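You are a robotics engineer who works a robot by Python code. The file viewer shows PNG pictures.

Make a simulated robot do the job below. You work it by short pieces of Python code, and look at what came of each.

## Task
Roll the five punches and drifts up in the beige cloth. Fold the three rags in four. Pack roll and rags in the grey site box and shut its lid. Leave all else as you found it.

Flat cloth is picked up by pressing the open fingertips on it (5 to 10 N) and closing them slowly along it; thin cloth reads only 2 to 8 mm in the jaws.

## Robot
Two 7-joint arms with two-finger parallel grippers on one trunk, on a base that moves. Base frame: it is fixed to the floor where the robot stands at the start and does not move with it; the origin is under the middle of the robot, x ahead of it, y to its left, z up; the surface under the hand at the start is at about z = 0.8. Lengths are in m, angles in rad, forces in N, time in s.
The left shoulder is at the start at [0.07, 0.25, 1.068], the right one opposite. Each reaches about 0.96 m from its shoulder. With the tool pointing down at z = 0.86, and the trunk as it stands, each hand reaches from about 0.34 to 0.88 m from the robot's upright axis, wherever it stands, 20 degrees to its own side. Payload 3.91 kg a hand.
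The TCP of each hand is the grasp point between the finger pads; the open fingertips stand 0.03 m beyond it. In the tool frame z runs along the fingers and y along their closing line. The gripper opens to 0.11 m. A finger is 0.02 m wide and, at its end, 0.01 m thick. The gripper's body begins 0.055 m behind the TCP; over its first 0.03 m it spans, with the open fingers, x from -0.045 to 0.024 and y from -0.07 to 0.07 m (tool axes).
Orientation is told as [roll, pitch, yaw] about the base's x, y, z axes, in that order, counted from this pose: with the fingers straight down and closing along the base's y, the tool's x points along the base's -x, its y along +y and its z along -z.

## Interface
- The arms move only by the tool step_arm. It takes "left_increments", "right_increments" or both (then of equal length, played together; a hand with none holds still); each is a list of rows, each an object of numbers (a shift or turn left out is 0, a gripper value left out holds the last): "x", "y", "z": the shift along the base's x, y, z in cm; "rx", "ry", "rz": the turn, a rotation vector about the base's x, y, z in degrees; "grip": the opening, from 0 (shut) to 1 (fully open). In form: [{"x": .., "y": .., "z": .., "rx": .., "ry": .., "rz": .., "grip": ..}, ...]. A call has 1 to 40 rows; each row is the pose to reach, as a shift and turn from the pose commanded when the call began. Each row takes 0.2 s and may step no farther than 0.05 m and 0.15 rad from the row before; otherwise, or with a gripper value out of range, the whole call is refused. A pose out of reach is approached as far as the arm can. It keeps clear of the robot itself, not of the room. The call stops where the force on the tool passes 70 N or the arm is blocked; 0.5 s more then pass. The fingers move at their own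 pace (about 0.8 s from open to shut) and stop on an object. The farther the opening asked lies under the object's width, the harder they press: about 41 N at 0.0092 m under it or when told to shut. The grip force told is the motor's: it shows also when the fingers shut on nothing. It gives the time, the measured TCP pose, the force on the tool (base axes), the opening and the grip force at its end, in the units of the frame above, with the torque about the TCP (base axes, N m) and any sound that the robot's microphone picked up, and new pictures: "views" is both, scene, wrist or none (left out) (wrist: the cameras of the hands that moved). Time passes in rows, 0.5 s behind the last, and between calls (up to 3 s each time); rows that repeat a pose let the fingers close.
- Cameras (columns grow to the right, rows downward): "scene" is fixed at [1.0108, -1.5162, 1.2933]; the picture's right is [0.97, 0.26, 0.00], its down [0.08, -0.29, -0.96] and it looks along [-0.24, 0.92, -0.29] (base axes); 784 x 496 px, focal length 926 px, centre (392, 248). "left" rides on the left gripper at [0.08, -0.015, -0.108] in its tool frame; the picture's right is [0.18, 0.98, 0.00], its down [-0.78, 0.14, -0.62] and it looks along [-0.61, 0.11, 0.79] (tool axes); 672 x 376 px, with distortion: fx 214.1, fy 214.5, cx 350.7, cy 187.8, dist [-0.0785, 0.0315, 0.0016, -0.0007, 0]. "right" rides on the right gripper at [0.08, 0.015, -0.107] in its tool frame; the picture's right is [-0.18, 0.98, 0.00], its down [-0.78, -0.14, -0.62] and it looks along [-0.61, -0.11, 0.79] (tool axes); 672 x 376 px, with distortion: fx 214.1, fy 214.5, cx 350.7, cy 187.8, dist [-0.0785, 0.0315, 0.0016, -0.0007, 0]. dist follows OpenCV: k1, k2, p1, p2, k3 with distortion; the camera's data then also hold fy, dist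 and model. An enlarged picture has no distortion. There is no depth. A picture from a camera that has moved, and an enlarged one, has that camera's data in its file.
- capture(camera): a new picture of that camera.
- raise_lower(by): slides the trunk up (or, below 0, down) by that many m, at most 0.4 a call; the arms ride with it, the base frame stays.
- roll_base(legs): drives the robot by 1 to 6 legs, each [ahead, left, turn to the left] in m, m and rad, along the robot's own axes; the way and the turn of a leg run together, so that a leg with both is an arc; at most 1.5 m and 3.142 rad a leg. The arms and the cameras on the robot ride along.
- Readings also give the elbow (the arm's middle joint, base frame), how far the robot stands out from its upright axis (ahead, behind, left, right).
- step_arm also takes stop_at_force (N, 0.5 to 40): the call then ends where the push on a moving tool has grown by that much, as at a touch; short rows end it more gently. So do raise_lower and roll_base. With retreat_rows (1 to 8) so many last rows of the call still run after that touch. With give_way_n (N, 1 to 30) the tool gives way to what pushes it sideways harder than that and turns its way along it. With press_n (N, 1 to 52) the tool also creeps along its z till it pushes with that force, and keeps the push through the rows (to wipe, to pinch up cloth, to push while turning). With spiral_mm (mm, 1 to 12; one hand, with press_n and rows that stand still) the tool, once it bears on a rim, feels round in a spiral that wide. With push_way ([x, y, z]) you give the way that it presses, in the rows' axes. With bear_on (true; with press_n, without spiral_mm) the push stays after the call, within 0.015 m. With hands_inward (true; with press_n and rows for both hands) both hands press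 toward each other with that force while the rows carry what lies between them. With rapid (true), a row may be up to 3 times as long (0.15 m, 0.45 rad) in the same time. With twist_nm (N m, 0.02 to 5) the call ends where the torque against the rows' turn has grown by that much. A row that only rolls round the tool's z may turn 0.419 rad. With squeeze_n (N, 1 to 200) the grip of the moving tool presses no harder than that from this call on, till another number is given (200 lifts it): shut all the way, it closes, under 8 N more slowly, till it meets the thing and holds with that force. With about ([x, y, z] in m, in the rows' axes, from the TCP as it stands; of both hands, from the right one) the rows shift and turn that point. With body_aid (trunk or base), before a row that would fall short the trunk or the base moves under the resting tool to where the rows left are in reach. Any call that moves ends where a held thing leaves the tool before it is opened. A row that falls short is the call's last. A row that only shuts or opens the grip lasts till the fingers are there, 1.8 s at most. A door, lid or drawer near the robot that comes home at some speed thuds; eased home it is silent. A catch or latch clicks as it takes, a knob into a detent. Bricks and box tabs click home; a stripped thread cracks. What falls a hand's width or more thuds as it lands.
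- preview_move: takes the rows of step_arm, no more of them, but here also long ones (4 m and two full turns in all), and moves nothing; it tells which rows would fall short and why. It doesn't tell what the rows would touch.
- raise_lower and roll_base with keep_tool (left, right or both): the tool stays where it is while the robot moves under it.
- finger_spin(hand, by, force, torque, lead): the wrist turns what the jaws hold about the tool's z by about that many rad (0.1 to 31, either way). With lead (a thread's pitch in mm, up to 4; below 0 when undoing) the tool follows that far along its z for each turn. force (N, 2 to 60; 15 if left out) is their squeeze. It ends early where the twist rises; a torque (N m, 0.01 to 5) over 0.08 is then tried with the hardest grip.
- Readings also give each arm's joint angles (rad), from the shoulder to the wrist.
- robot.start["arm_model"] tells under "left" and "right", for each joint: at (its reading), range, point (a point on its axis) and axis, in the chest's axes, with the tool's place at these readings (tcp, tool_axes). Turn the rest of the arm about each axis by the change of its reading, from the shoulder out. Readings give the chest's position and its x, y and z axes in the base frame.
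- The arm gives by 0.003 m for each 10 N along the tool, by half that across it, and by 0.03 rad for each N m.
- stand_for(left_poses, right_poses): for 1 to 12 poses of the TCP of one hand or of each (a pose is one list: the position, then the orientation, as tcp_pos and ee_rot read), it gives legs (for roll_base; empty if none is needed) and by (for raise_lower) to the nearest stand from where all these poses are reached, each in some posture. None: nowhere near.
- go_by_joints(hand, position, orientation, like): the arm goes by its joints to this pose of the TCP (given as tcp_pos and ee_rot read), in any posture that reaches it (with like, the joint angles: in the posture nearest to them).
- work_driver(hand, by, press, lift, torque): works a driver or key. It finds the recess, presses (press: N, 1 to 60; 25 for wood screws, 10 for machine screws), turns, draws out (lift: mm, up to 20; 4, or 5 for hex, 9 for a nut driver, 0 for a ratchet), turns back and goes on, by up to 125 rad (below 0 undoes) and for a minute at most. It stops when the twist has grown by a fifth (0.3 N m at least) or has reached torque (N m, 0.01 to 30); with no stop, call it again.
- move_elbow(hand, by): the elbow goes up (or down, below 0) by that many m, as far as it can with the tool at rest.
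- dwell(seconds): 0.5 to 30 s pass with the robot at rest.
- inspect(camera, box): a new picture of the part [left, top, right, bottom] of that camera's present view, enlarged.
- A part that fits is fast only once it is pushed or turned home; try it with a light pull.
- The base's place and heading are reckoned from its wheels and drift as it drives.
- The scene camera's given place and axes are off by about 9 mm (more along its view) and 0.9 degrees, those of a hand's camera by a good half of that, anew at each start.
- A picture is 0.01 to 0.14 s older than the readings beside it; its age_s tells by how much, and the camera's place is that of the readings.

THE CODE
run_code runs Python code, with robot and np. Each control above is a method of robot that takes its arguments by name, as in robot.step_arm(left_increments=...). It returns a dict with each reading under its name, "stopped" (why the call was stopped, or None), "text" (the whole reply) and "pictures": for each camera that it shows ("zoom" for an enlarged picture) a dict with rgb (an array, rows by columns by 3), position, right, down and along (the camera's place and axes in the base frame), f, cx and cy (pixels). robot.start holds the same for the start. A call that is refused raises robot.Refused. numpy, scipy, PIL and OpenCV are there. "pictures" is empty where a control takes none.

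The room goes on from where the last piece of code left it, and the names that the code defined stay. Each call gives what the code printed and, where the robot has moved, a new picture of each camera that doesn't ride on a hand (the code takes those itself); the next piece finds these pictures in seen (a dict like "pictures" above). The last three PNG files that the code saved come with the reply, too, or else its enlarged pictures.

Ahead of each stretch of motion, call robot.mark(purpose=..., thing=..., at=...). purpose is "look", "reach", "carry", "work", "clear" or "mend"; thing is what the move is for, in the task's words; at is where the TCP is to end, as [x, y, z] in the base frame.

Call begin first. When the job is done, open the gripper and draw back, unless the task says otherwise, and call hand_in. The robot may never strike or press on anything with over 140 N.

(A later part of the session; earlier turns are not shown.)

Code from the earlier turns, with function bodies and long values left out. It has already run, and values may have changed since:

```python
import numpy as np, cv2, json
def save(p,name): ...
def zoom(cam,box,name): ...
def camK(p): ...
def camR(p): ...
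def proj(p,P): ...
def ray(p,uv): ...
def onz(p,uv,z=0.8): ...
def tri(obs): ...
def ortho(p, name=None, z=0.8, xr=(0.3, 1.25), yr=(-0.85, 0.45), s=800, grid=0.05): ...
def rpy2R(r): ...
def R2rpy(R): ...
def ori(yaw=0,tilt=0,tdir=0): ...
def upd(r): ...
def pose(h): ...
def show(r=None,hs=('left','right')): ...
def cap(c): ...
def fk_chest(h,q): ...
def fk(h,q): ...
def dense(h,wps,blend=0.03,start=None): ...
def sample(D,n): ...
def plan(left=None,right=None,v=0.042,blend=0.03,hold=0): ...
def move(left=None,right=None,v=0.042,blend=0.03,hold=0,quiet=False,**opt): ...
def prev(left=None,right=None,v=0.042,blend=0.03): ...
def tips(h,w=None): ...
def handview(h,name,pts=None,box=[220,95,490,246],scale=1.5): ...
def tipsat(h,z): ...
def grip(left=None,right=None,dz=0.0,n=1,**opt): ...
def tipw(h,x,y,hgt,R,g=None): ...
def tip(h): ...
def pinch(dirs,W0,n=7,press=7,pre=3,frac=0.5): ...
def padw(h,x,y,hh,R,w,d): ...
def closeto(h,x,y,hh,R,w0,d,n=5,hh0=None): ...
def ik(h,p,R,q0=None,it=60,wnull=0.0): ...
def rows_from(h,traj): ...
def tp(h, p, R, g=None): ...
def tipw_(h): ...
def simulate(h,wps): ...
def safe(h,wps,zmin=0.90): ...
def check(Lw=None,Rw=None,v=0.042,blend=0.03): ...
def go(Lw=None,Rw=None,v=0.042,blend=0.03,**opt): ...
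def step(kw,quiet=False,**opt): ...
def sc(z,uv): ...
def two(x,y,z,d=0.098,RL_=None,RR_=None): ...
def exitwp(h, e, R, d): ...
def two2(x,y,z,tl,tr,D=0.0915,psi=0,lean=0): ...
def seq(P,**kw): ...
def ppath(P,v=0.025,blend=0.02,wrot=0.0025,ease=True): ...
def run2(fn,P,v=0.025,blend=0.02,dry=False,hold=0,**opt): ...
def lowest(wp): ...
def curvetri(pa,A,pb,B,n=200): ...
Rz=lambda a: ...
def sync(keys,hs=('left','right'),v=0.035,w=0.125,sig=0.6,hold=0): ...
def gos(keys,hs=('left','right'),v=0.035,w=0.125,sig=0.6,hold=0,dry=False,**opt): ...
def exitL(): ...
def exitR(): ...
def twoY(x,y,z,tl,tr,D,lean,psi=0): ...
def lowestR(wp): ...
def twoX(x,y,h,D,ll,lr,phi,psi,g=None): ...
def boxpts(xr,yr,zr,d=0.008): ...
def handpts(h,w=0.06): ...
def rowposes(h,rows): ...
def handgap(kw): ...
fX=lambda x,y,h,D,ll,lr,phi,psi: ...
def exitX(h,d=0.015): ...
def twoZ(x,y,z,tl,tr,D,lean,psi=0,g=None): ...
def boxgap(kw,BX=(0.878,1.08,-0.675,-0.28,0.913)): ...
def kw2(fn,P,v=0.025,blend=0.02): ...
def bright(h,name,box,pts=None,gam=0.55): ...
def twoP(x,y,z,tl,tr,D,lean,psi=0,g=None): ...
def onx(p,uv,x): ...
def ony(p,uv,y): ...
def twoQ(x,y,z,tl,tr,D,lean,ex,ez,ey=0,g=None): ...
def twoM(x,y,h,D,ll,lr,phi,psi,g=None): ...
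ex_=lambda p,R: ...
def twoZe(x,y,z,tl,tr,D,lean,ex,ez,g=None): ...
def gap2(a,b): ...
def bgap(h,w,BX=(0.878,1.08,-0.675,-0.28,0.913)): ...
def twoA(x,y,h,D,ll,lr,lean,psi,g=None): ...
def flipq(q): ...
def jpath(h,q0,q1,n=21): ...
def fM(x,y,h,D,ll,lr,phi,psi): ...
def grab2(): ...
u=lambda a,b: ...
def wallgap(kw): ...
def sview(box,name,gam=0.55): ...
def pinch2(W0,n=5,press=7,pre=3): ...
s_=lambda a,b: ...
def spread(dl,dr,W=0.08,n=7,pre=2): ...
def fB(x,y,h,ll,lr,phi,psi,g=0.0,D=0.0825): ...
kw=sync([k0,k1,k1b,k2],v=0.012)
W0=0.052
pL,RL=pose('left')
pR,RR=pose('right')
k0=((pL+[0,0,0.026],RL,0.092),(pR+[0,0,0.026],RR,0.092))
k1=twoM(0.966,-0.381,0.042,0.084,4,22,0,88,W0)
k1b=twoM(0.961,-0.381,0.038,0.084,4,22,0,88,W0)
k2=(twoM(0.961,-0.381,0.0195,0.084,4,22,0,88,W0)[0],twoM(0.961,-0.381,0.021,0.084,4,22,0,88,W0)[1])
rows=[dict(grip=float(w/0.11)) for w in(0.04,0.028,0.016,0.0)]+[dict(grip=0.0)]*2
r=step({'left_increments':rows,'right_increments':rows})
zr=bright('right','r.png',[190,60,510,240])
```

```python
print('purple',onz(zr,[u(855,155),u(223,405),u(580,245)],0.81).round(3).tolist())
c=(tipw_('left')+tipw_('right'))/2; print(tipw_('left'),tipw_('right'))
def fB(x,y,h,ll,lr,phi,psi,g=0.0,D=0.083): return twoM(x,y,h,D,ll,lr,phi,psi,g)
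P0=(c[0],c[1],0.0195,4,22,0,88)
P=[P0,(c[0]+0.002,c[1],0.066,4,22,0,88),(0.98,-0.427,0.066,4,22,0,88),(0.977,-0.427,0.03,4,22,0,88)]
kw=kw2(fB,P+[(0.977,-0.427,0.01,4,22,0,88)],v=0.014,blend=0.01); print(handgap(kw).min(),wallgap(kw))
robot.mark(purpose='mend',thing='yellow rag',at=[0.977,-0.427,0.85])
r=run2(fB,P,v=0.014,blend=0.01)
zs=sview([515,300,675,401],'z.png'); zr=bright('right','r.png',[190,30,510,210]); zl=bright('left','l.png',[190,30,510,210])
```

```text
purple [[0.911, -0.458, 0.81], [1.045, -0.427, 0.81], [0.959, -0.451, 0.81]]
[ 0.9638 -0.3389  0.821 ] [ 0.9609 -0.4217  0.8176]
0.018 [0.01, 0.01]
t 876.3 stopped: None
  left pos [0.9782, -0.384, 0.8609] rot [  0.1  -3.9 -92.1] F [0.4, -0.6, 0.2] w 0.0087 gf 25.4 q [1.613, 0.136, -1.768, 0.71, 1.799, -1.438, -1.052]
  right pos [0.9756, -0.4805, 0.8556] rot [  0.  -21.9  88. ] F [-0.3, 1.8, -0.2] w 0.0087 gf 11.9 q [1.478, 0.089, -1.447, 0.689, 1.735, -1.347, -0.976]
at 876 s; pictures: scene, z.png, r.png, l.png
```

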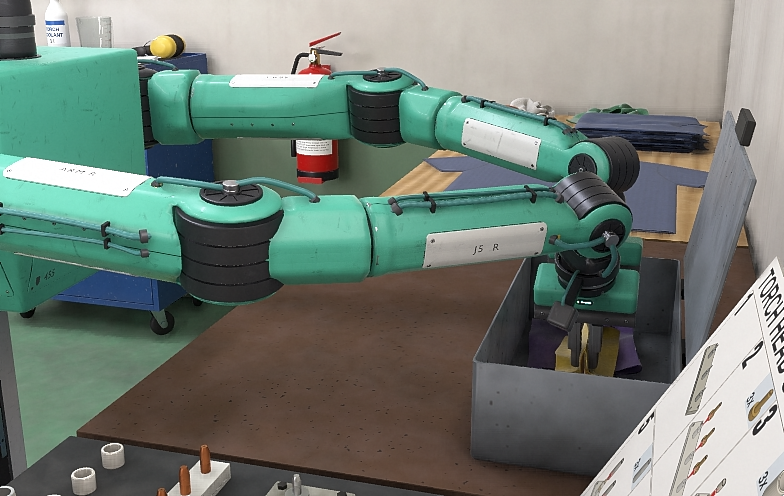

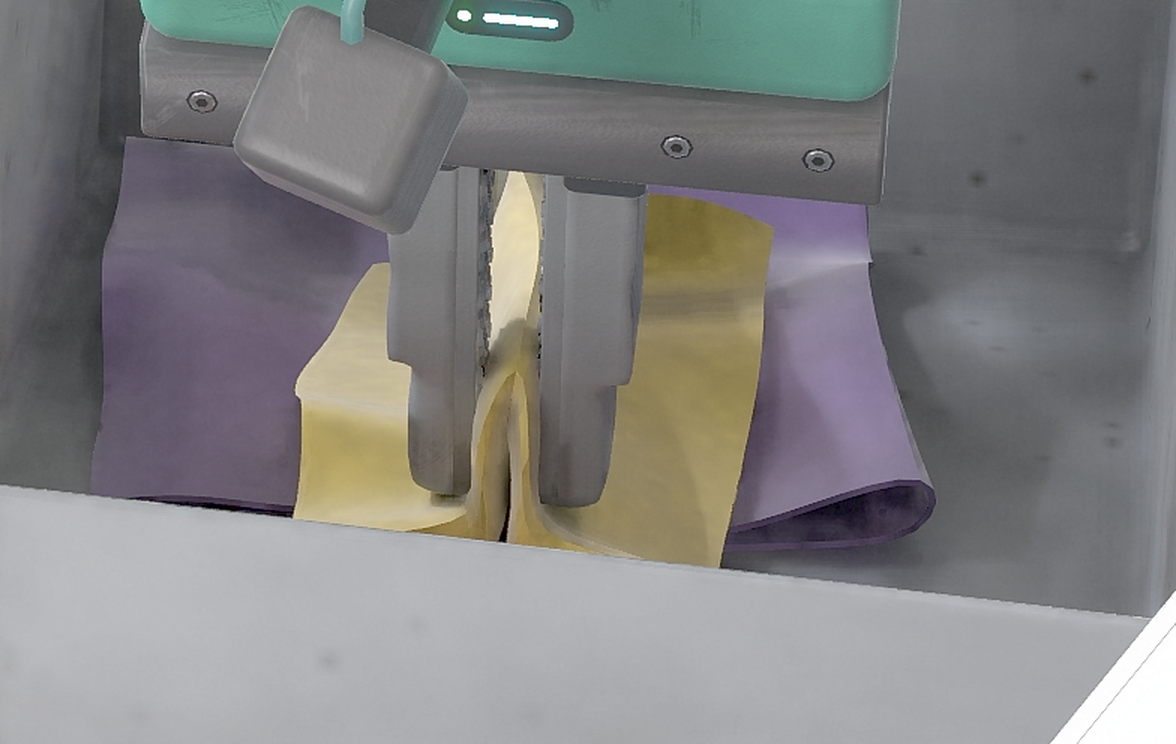

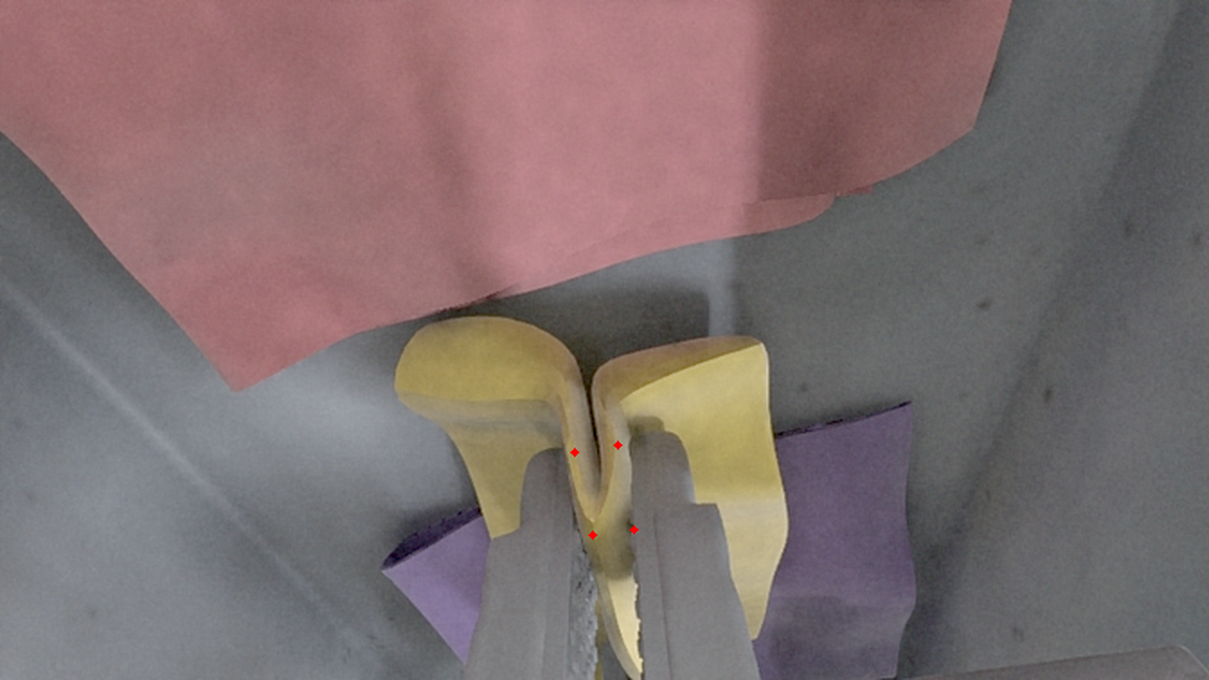

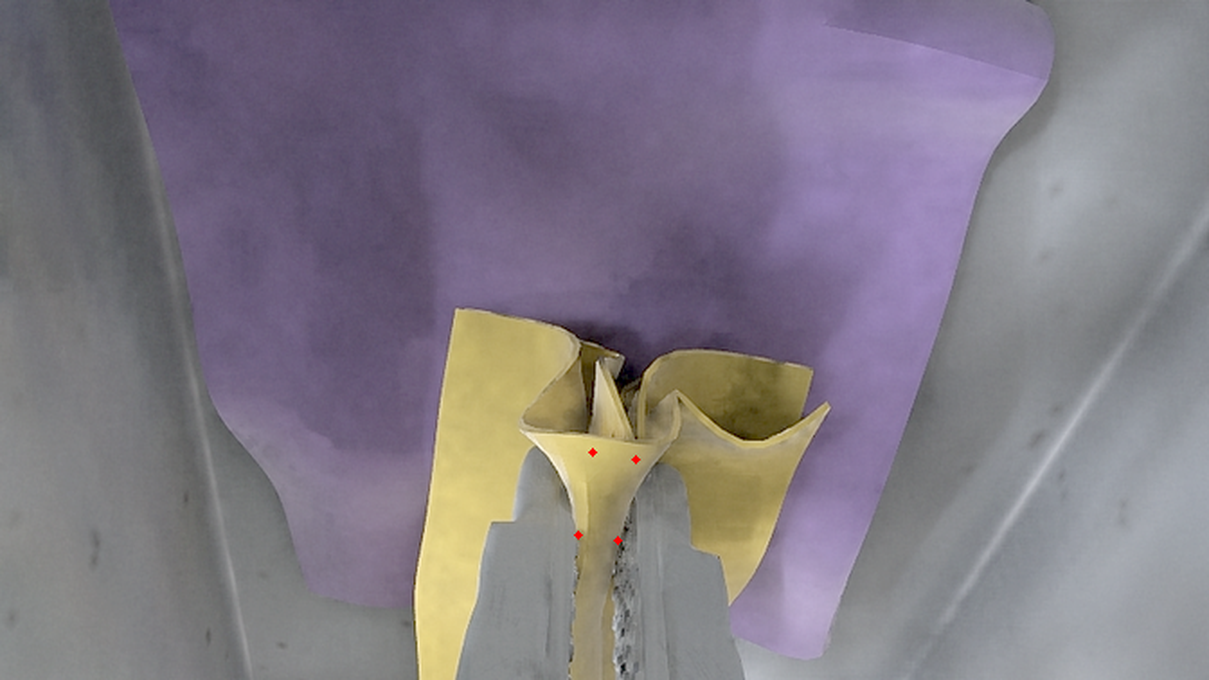

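```python
pL,RL=pose('left'); pR,RR=pose('right')
dl=(0.851-pL[2])*100; dr=(0.8375-pR[2])*100
fr=(0.3,0.6,0.85,1.0)
r=step({'left_increments':[dict(z=dl*f) for f in fr],'right_increments':[dict(z=dr*f) for f in fr]})
print(r['left_moment'],r['right_moment'])
zr=bright('right','r.png',[190,30,510,210]); zl=bright('left','l.png',[190,30,510,210])
```

```text
t 877.5 stopped: None
  left pos [0.9776, -0.3834, 0.8528] rot [  0.2  -3.8 -92.1] F [0.5, -0.2, 3.8] w 0.0087 gf 25.6 q [1.599, 0.134, -1.768, 0.705, 1.791, -1.428, -1.054]
  right pos [0.9755, -0.4795, 0.8393] rot [  0. -22.  88.] F [-0.9, 2.3, 4.7] w 0.0087 gf 12.5 q [1.464, 0.082, -1.478, 0.672, 1.758, -1.316, -0.995]
[-0.11, -0.06, 0.03] [0.03, -0.01, 0.01]
at 878 s; pictures: scene, r.png, l.png
```

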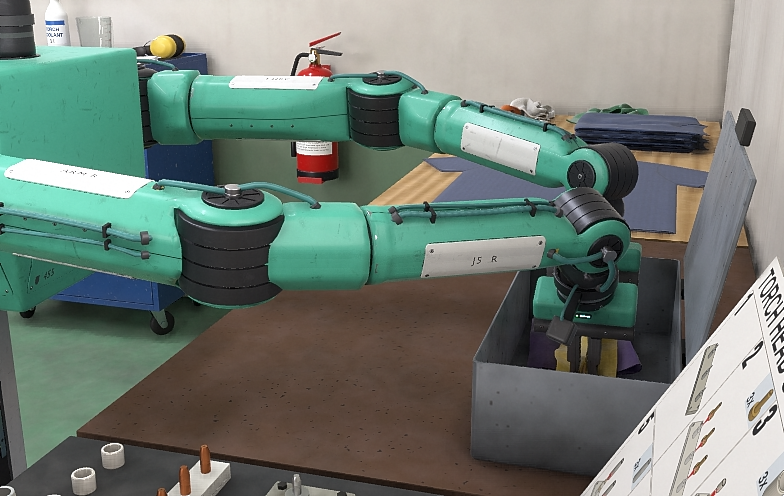

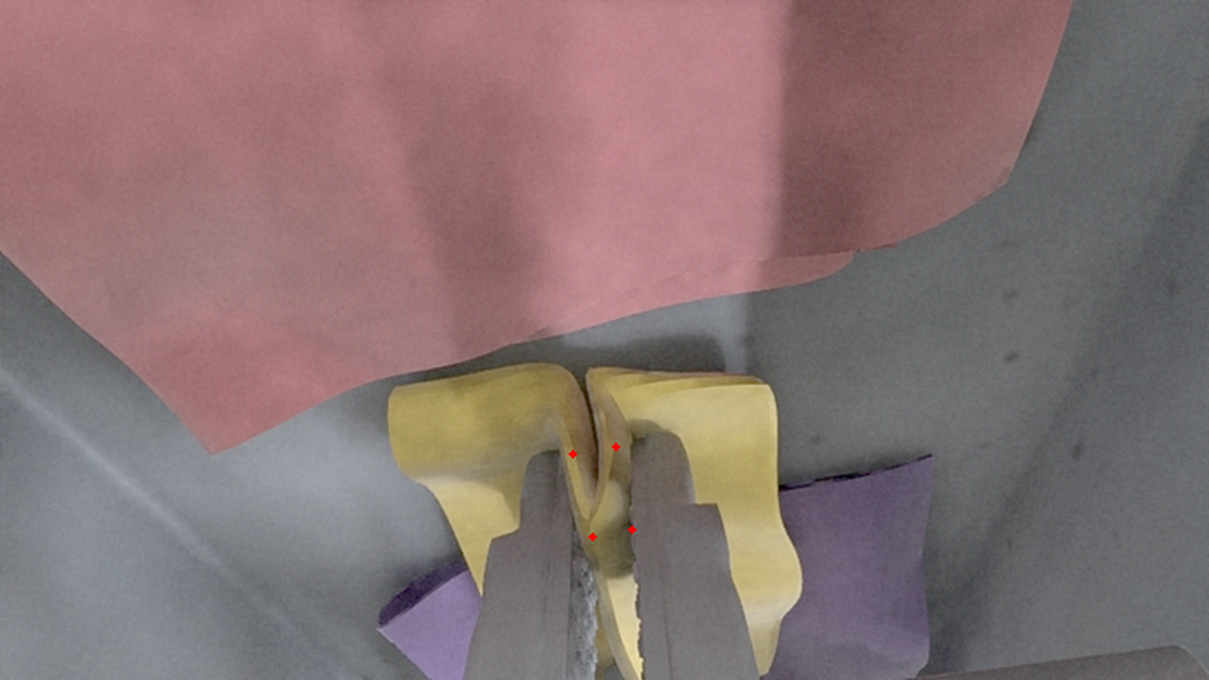

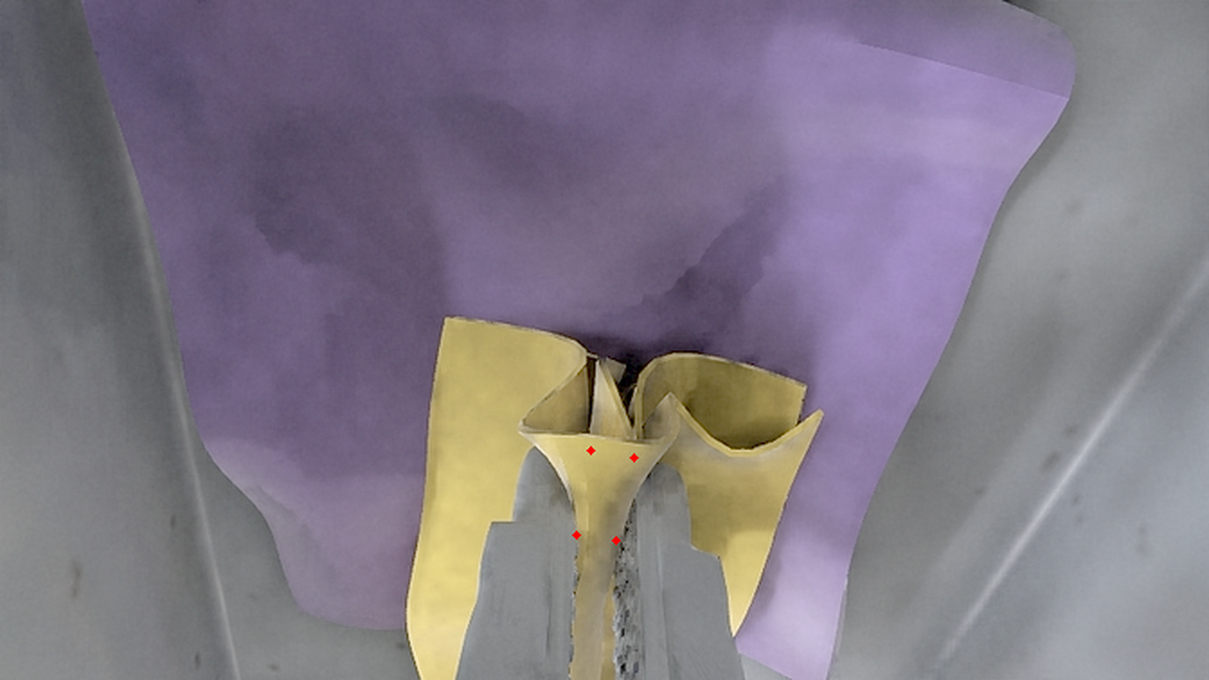

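```python
ws=(0.018,0.028,0.038,0.048,0.058,0.068,0.078)
kw={'left_increments':[dict(z=0.15*min(1,(k+1)/2),grip=float(min(0.08,w+0.012)/0.11)) for k,w in enumerate(ws)],
    'right_increments':[dict(z=-0.15*min(1,(k+1)/2),grip=float(w/0.11)) for k,w in enumerate(ws)]}
r=step(kw)
print(r['left_moment'],r['right_moment'])
zs=sview([515,300,675,401],'z.png'); zr=bright('right','r.png',[190,30,510,210]); zl=bright('left','l.png',[190,30,510,210])
```

```text
t 881.8 stopped: None
  left pos [0.9774, -0.383, 0.8528] rot [  0.3  -3.7 -92.1] F [-0.5, 0.4, 0.5] w 0.0797 gf 0.0 q [1.6, 0.14, -1.768, 0.716, 1.785, -1.426, -1.049]
  right pos [0.9759, -0.4813, 0.837] rot [ -0.3 -22.2  88. ] F [-0.5, 0.6, 3.0] w 0.0781 gf 0.1 q [1.459, 0.091, -1.475, 0.686, 1.751, -1.307, -0.991]
[-0.08, -0.05, 0.01] [-0.04, -0.03, -0.01]
at 882 s; pictures: scene, z.png, r.png, l.png
```

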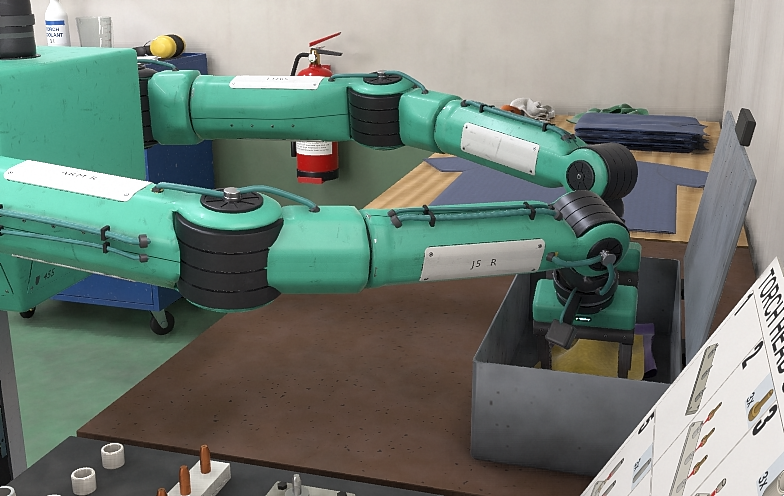

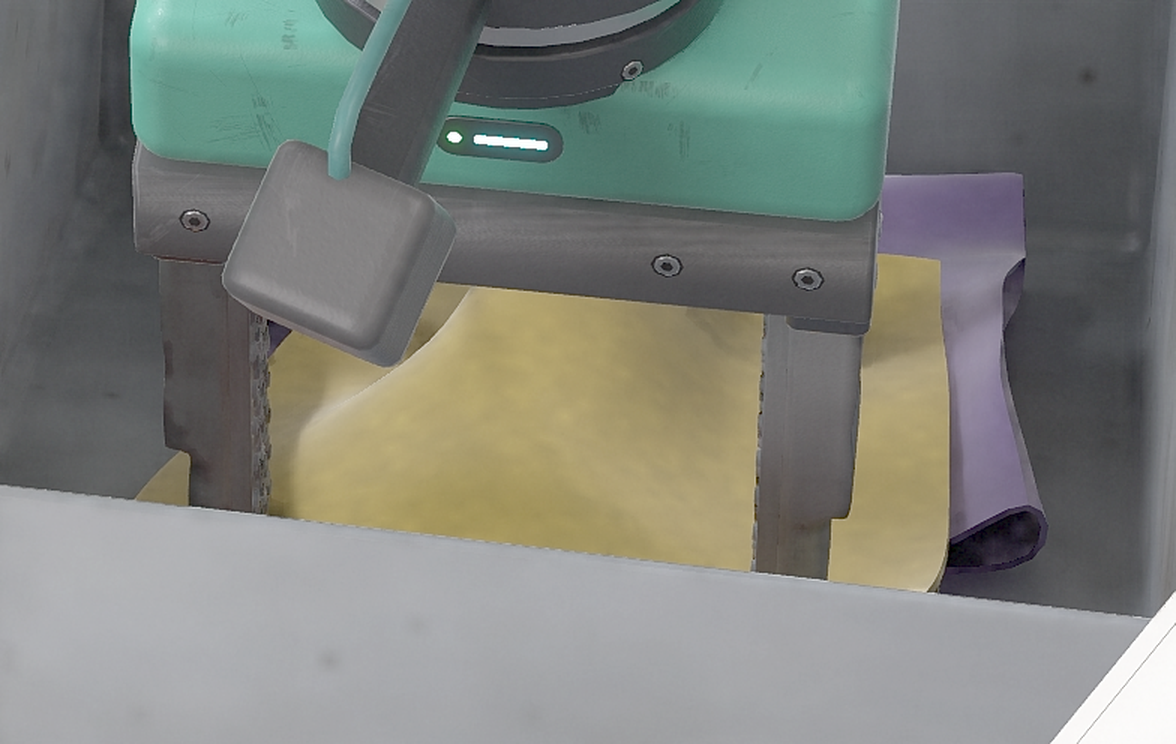

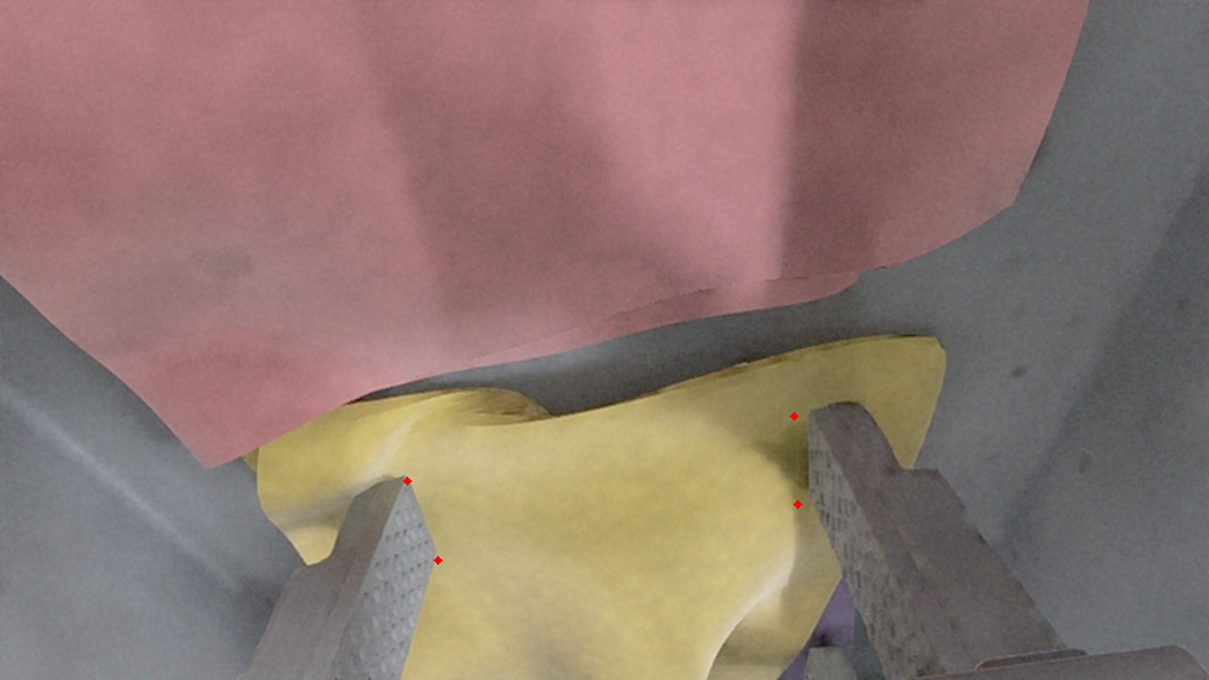

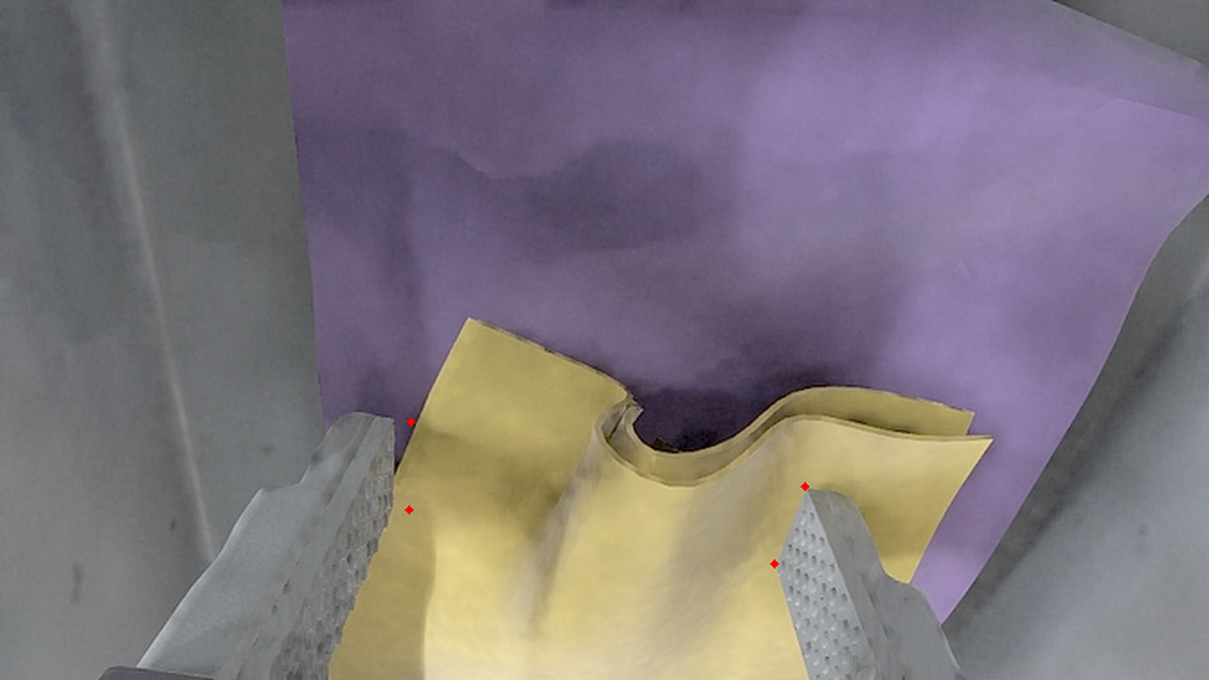

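```python
pL,RL=pose('left')
Rl=ori(268,6,90)   # fingers lean toward the end wall
w1=(pL+[0,0.004,0.03],RL,0.08); w2=tipw('left',0.995,-0.335,0.055,Rl,0.06)
kw=sync([(w1,),(w2,)],('left',),v=0.015); print(handgap(kw).min(),wallgap(kw),np.round(np.degrees(R2rpy(Rl)),1))
robot.mark(purpose='mend',thing='yellow rag',at=[float(v) for v in w2[0]])
r=gos([(w1,),(w2,)],('left',),v=0.015)
zs=sview([515,300,675,401],'z.png'); zr=bright('right','r.png',[190,70,510,250]); zl=bright('left','l.png',[190,50,530,241])
```

```text
0.022 [0.024] [ -0.2   6.  -92. ]
t 883.7 stopped: None
  left pos [0.996, -0.3384, 0.887] rot [ -0.4   5.7 -92. ] F [-0.2, 0.4, -0.1] w 0.0595 gf 0.2 q [1.641, 0.086, -1.799, 0.557, 1.707, -1.555, -1.143]
at 884 s; pictures: scene, z.png, r.png, l.png
```

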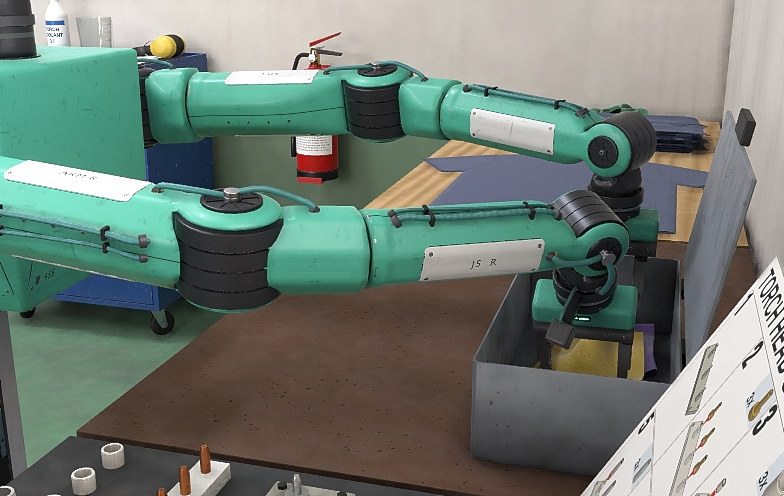

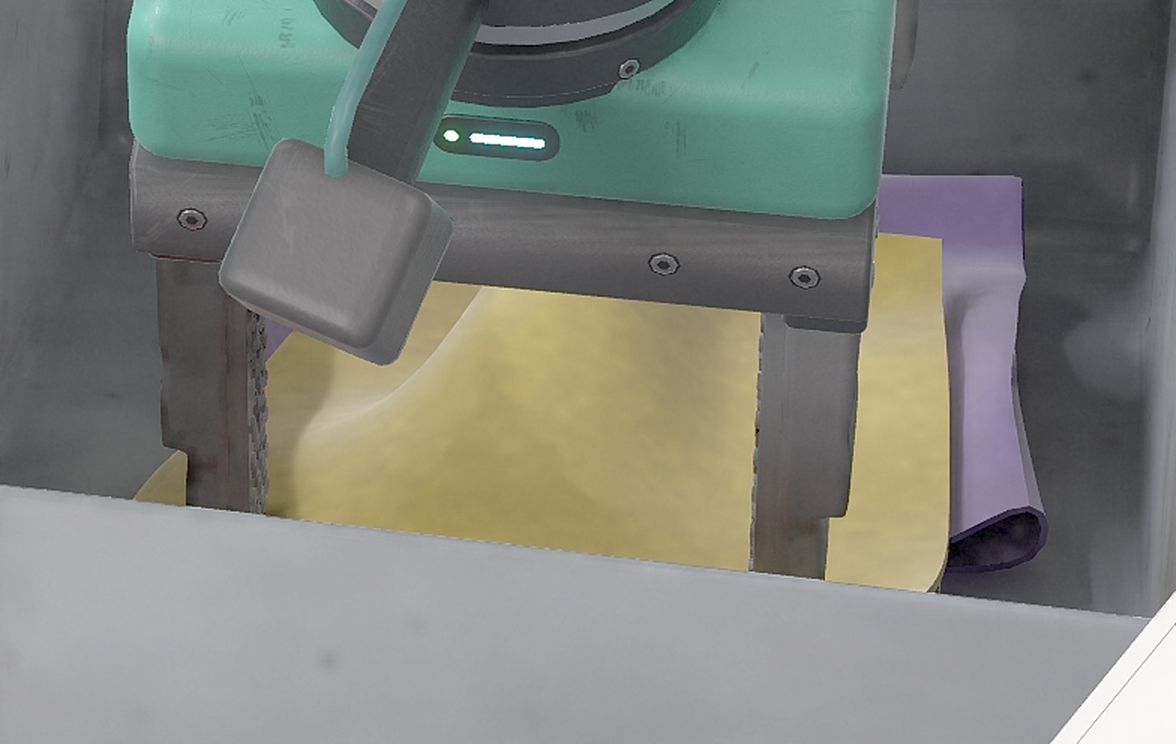

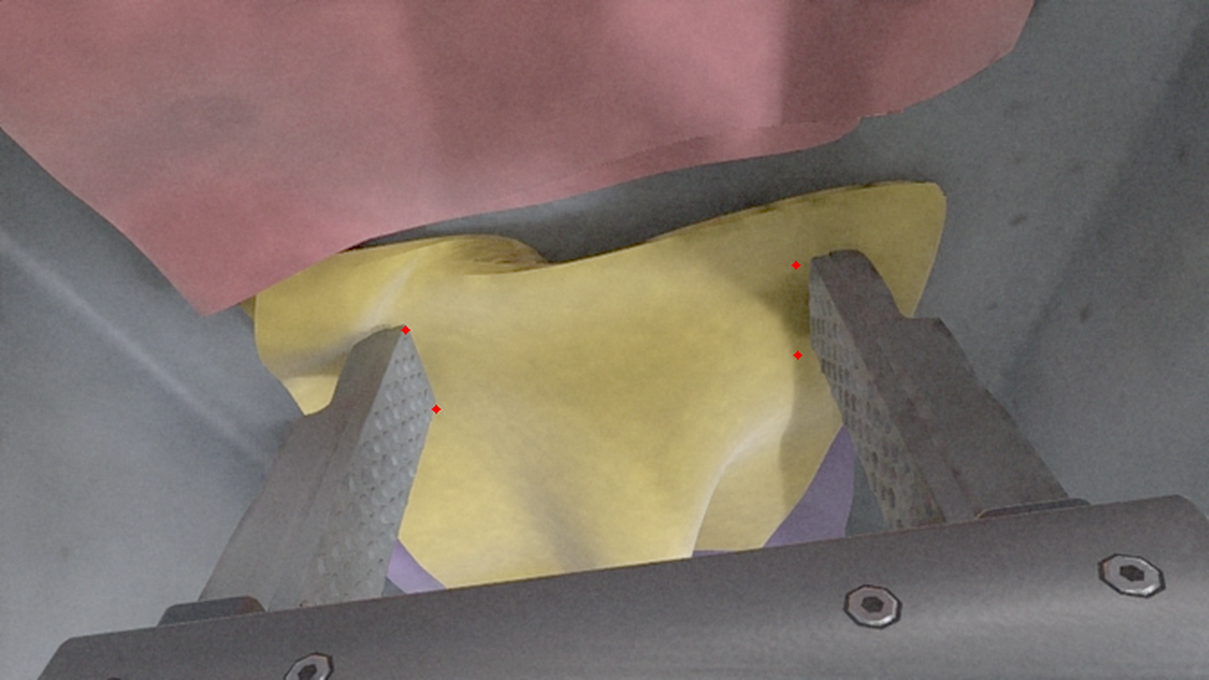

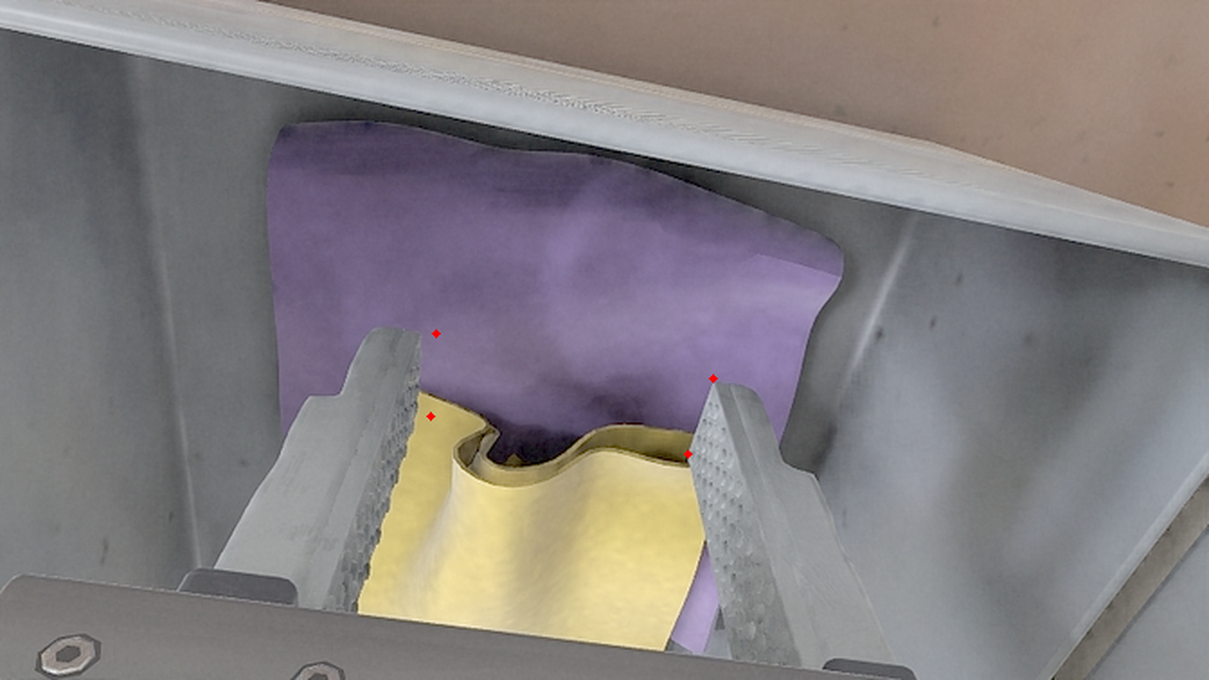

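```python
print('purple',onz(zl,[u(275,135),u(560,153),u(843,265),u(280,430),u(782,440)],0.815).round(3).tolist())
print('yellow',onz(zl,[u(425,392),u(497,430),u(515,456),u(610,424),u(690,432)],0.82).round(3).tolist())
zl2=bright('left','l.png',[295,150,395,206],gam=0.45)
```

```text
purple [[0.922, -0.298, 0.815], [0.988, -0.293, 0.815], [1.063, -0.308, 0.815], [0.918, -0.376, 0.815], [1.063, -0.36, 0.815]]
yellow [[0.959, -0.356, 0.82], [0.98, -0.365, 0.82], [0.986, -0.373, 0.82], [1.011, -0.359, 0.82], [1.034, -0.358, 0.82]]
at 884 s; pictures: l.png
```

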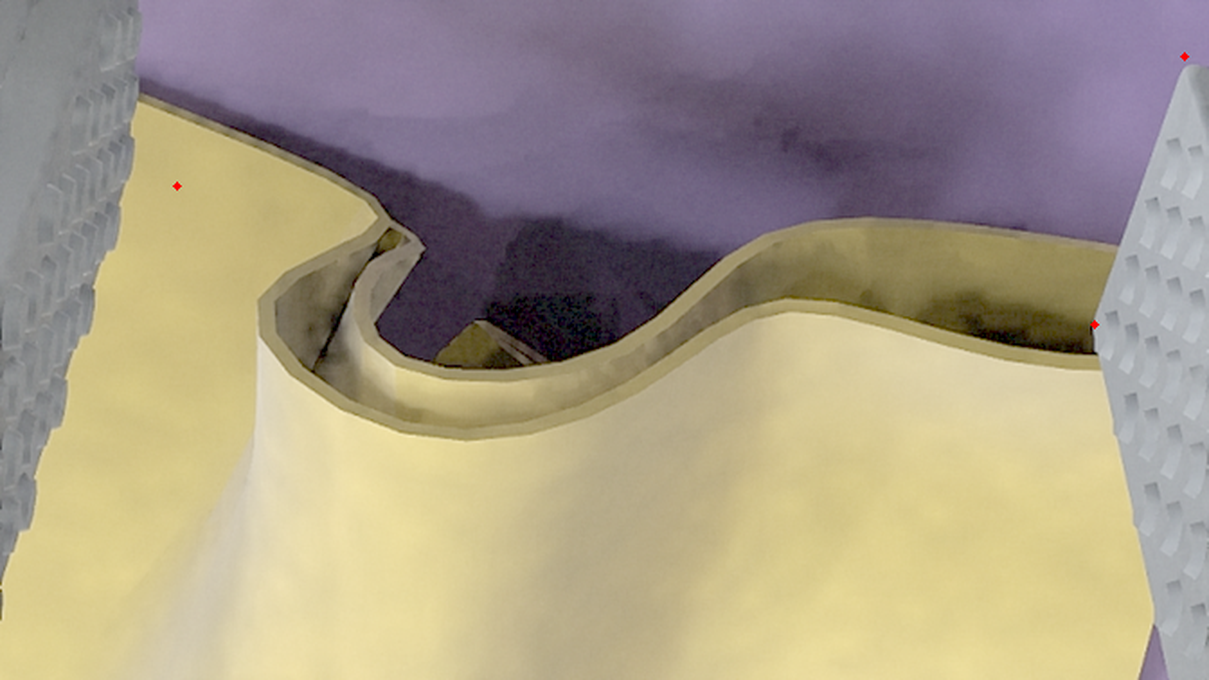

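```python
w=tipw('left',0.993,-0.327,0.012,Rl,0.06)
robot.mark(purpose='mend',thing='purple rag',at=[0.967,-0.316,0.84])
r=gos([(w,)],('left',),v=0.015)
rows=[dict(grip=0.06/0.11)]*3+[dict(x=-2.7*f,y=1.4*f) for f in(0.15,0.35,0.55,0.75,0.9,1.0)]
kw={'left_increments':rows}; print(wallgap(kw))
r=step(kw,press_n=4,push_way=[0,0,-1])
print(r['left_moment'])
zs=sview([515,300,675,401],'z.png'); zr=bright('right','r.png',[190,70,510,250]); zl=bright('left','l.png',[190,70,530,261])
```

```text
t 885.0 stopped: None
  left pos [0.9928, -0.3299, 0.8438] rot [ -0.1   6.3 -91.9] F [-0.5, 0.0, 1.7] w 0.0595 gf 0.0 q [1.595, 0.11, -1.843, 0.599, 1.707, -1.485, -1.124]
[0.011]
t 887.2 stopped: None
  left pos [0.9653, -0.3161, 0.8421] rot [  0.    6.2 -91.9] F [1.1, -0.3, 4.2] w 0.0595 gf 0.0 q [1.621, 0.239, -1.84, 0.848, 1.684, -1.466, -1.005]
[-0.1, 0.07, 0.03]
at 887 s; pictures: scene, z.png, r.png, l.png
```

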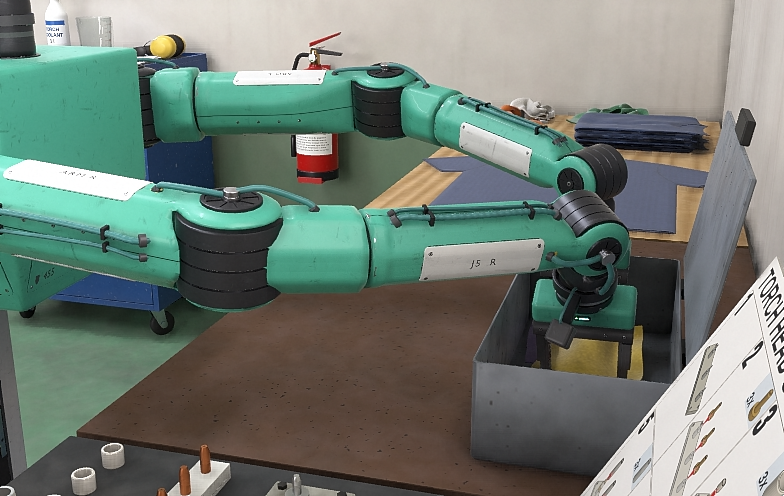

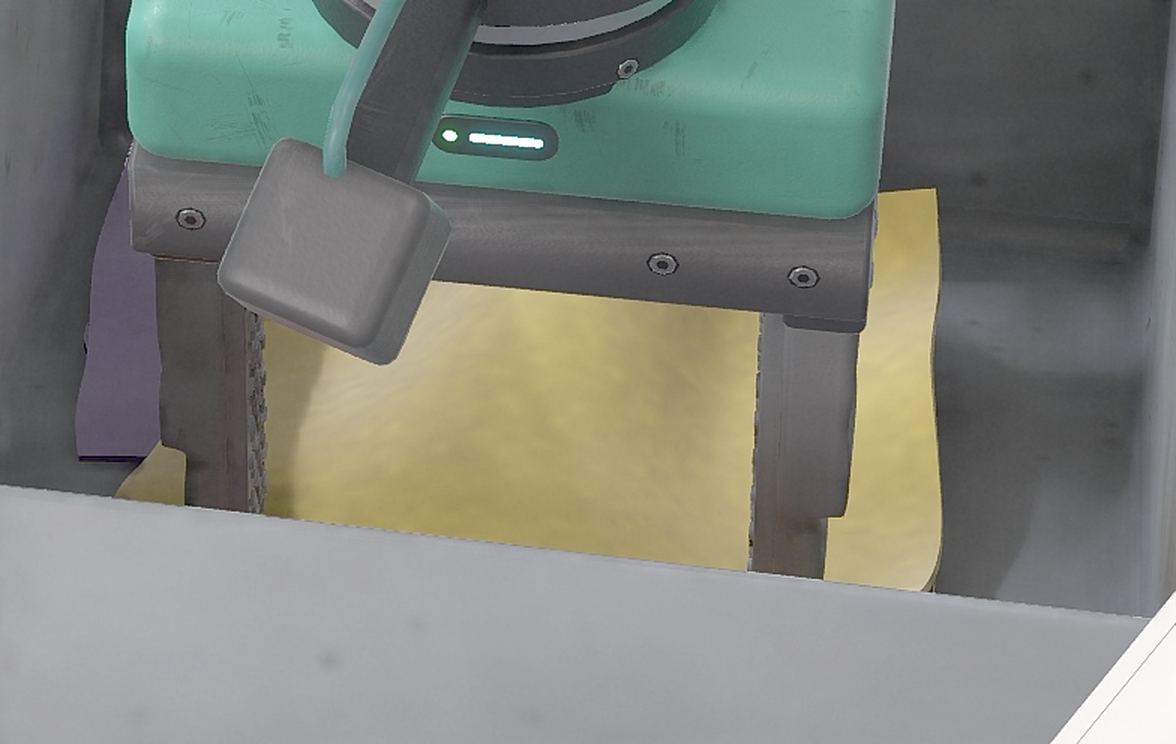

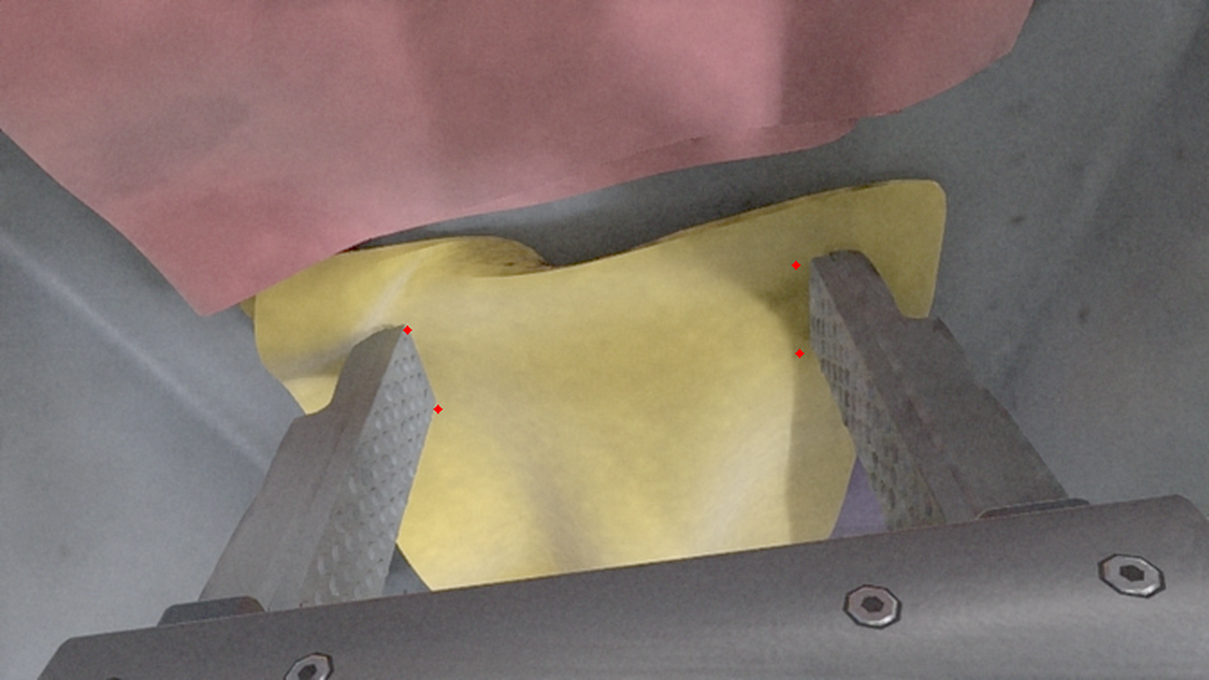

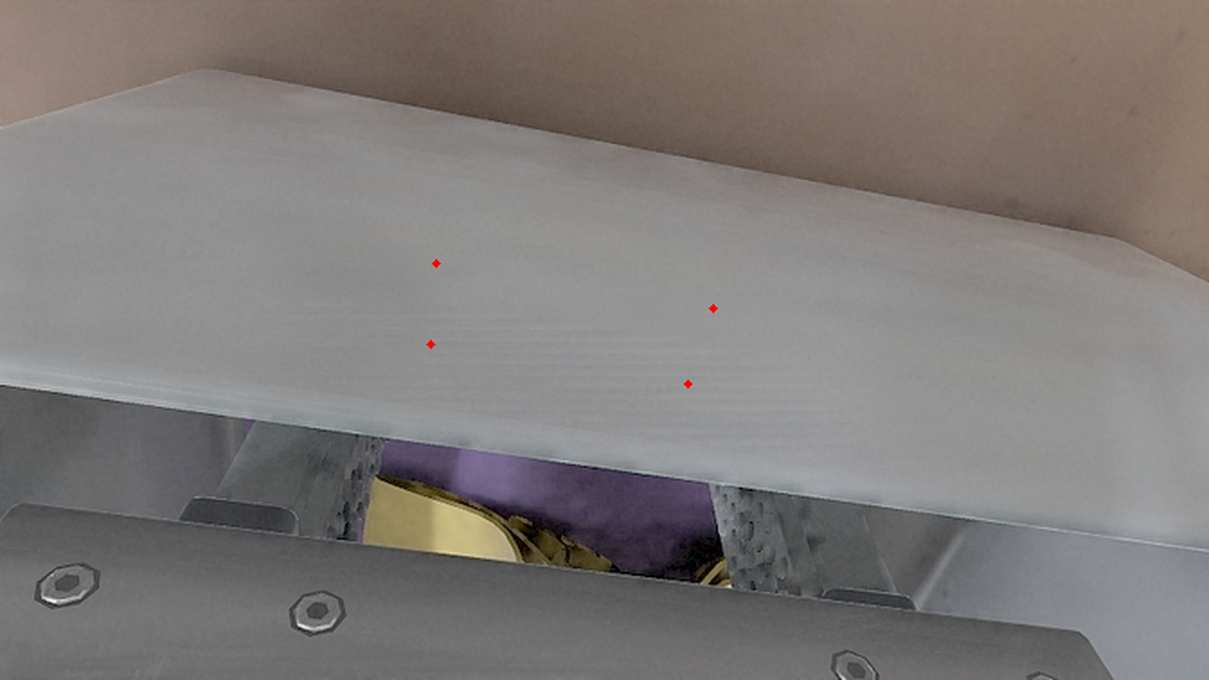

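```python
pL,RL=pose('left')
w1=(pL+[0.003,-0.004,0.03],RL,0.06); w2=tipw('left',0.977,-0.36,0.075,ori(268,8,270),0.09)
kw=sync([(w1,),(w2,)],('left',),v=0.018); print(handgap(kw).min(),wallgap(kw))
robot.mark(purpose='clear',thing='purple rag',at=[float(v) for v in w2[0]])
r=gos([(w1,),(w2,)],('left',),v=0.018)
zl=bright('left','l.png',[200,50,520,230]); zs=sview([515,300,675,401],'z.png')
```

```text
0.07 [0.011]
t 889.1 stopped: None
  left pos [0.9767, -0.3551, 0.9053] rot [  0.1  -8.  -92. ] F [-0.3, 1.0, 0.1] w 0.0896 gf 0.1 q [1.639, 0.229, -1.669, 0.773, 1.796, -1.487, -1.07]
at 889 s; pictures: scene, l.png, z.png
```

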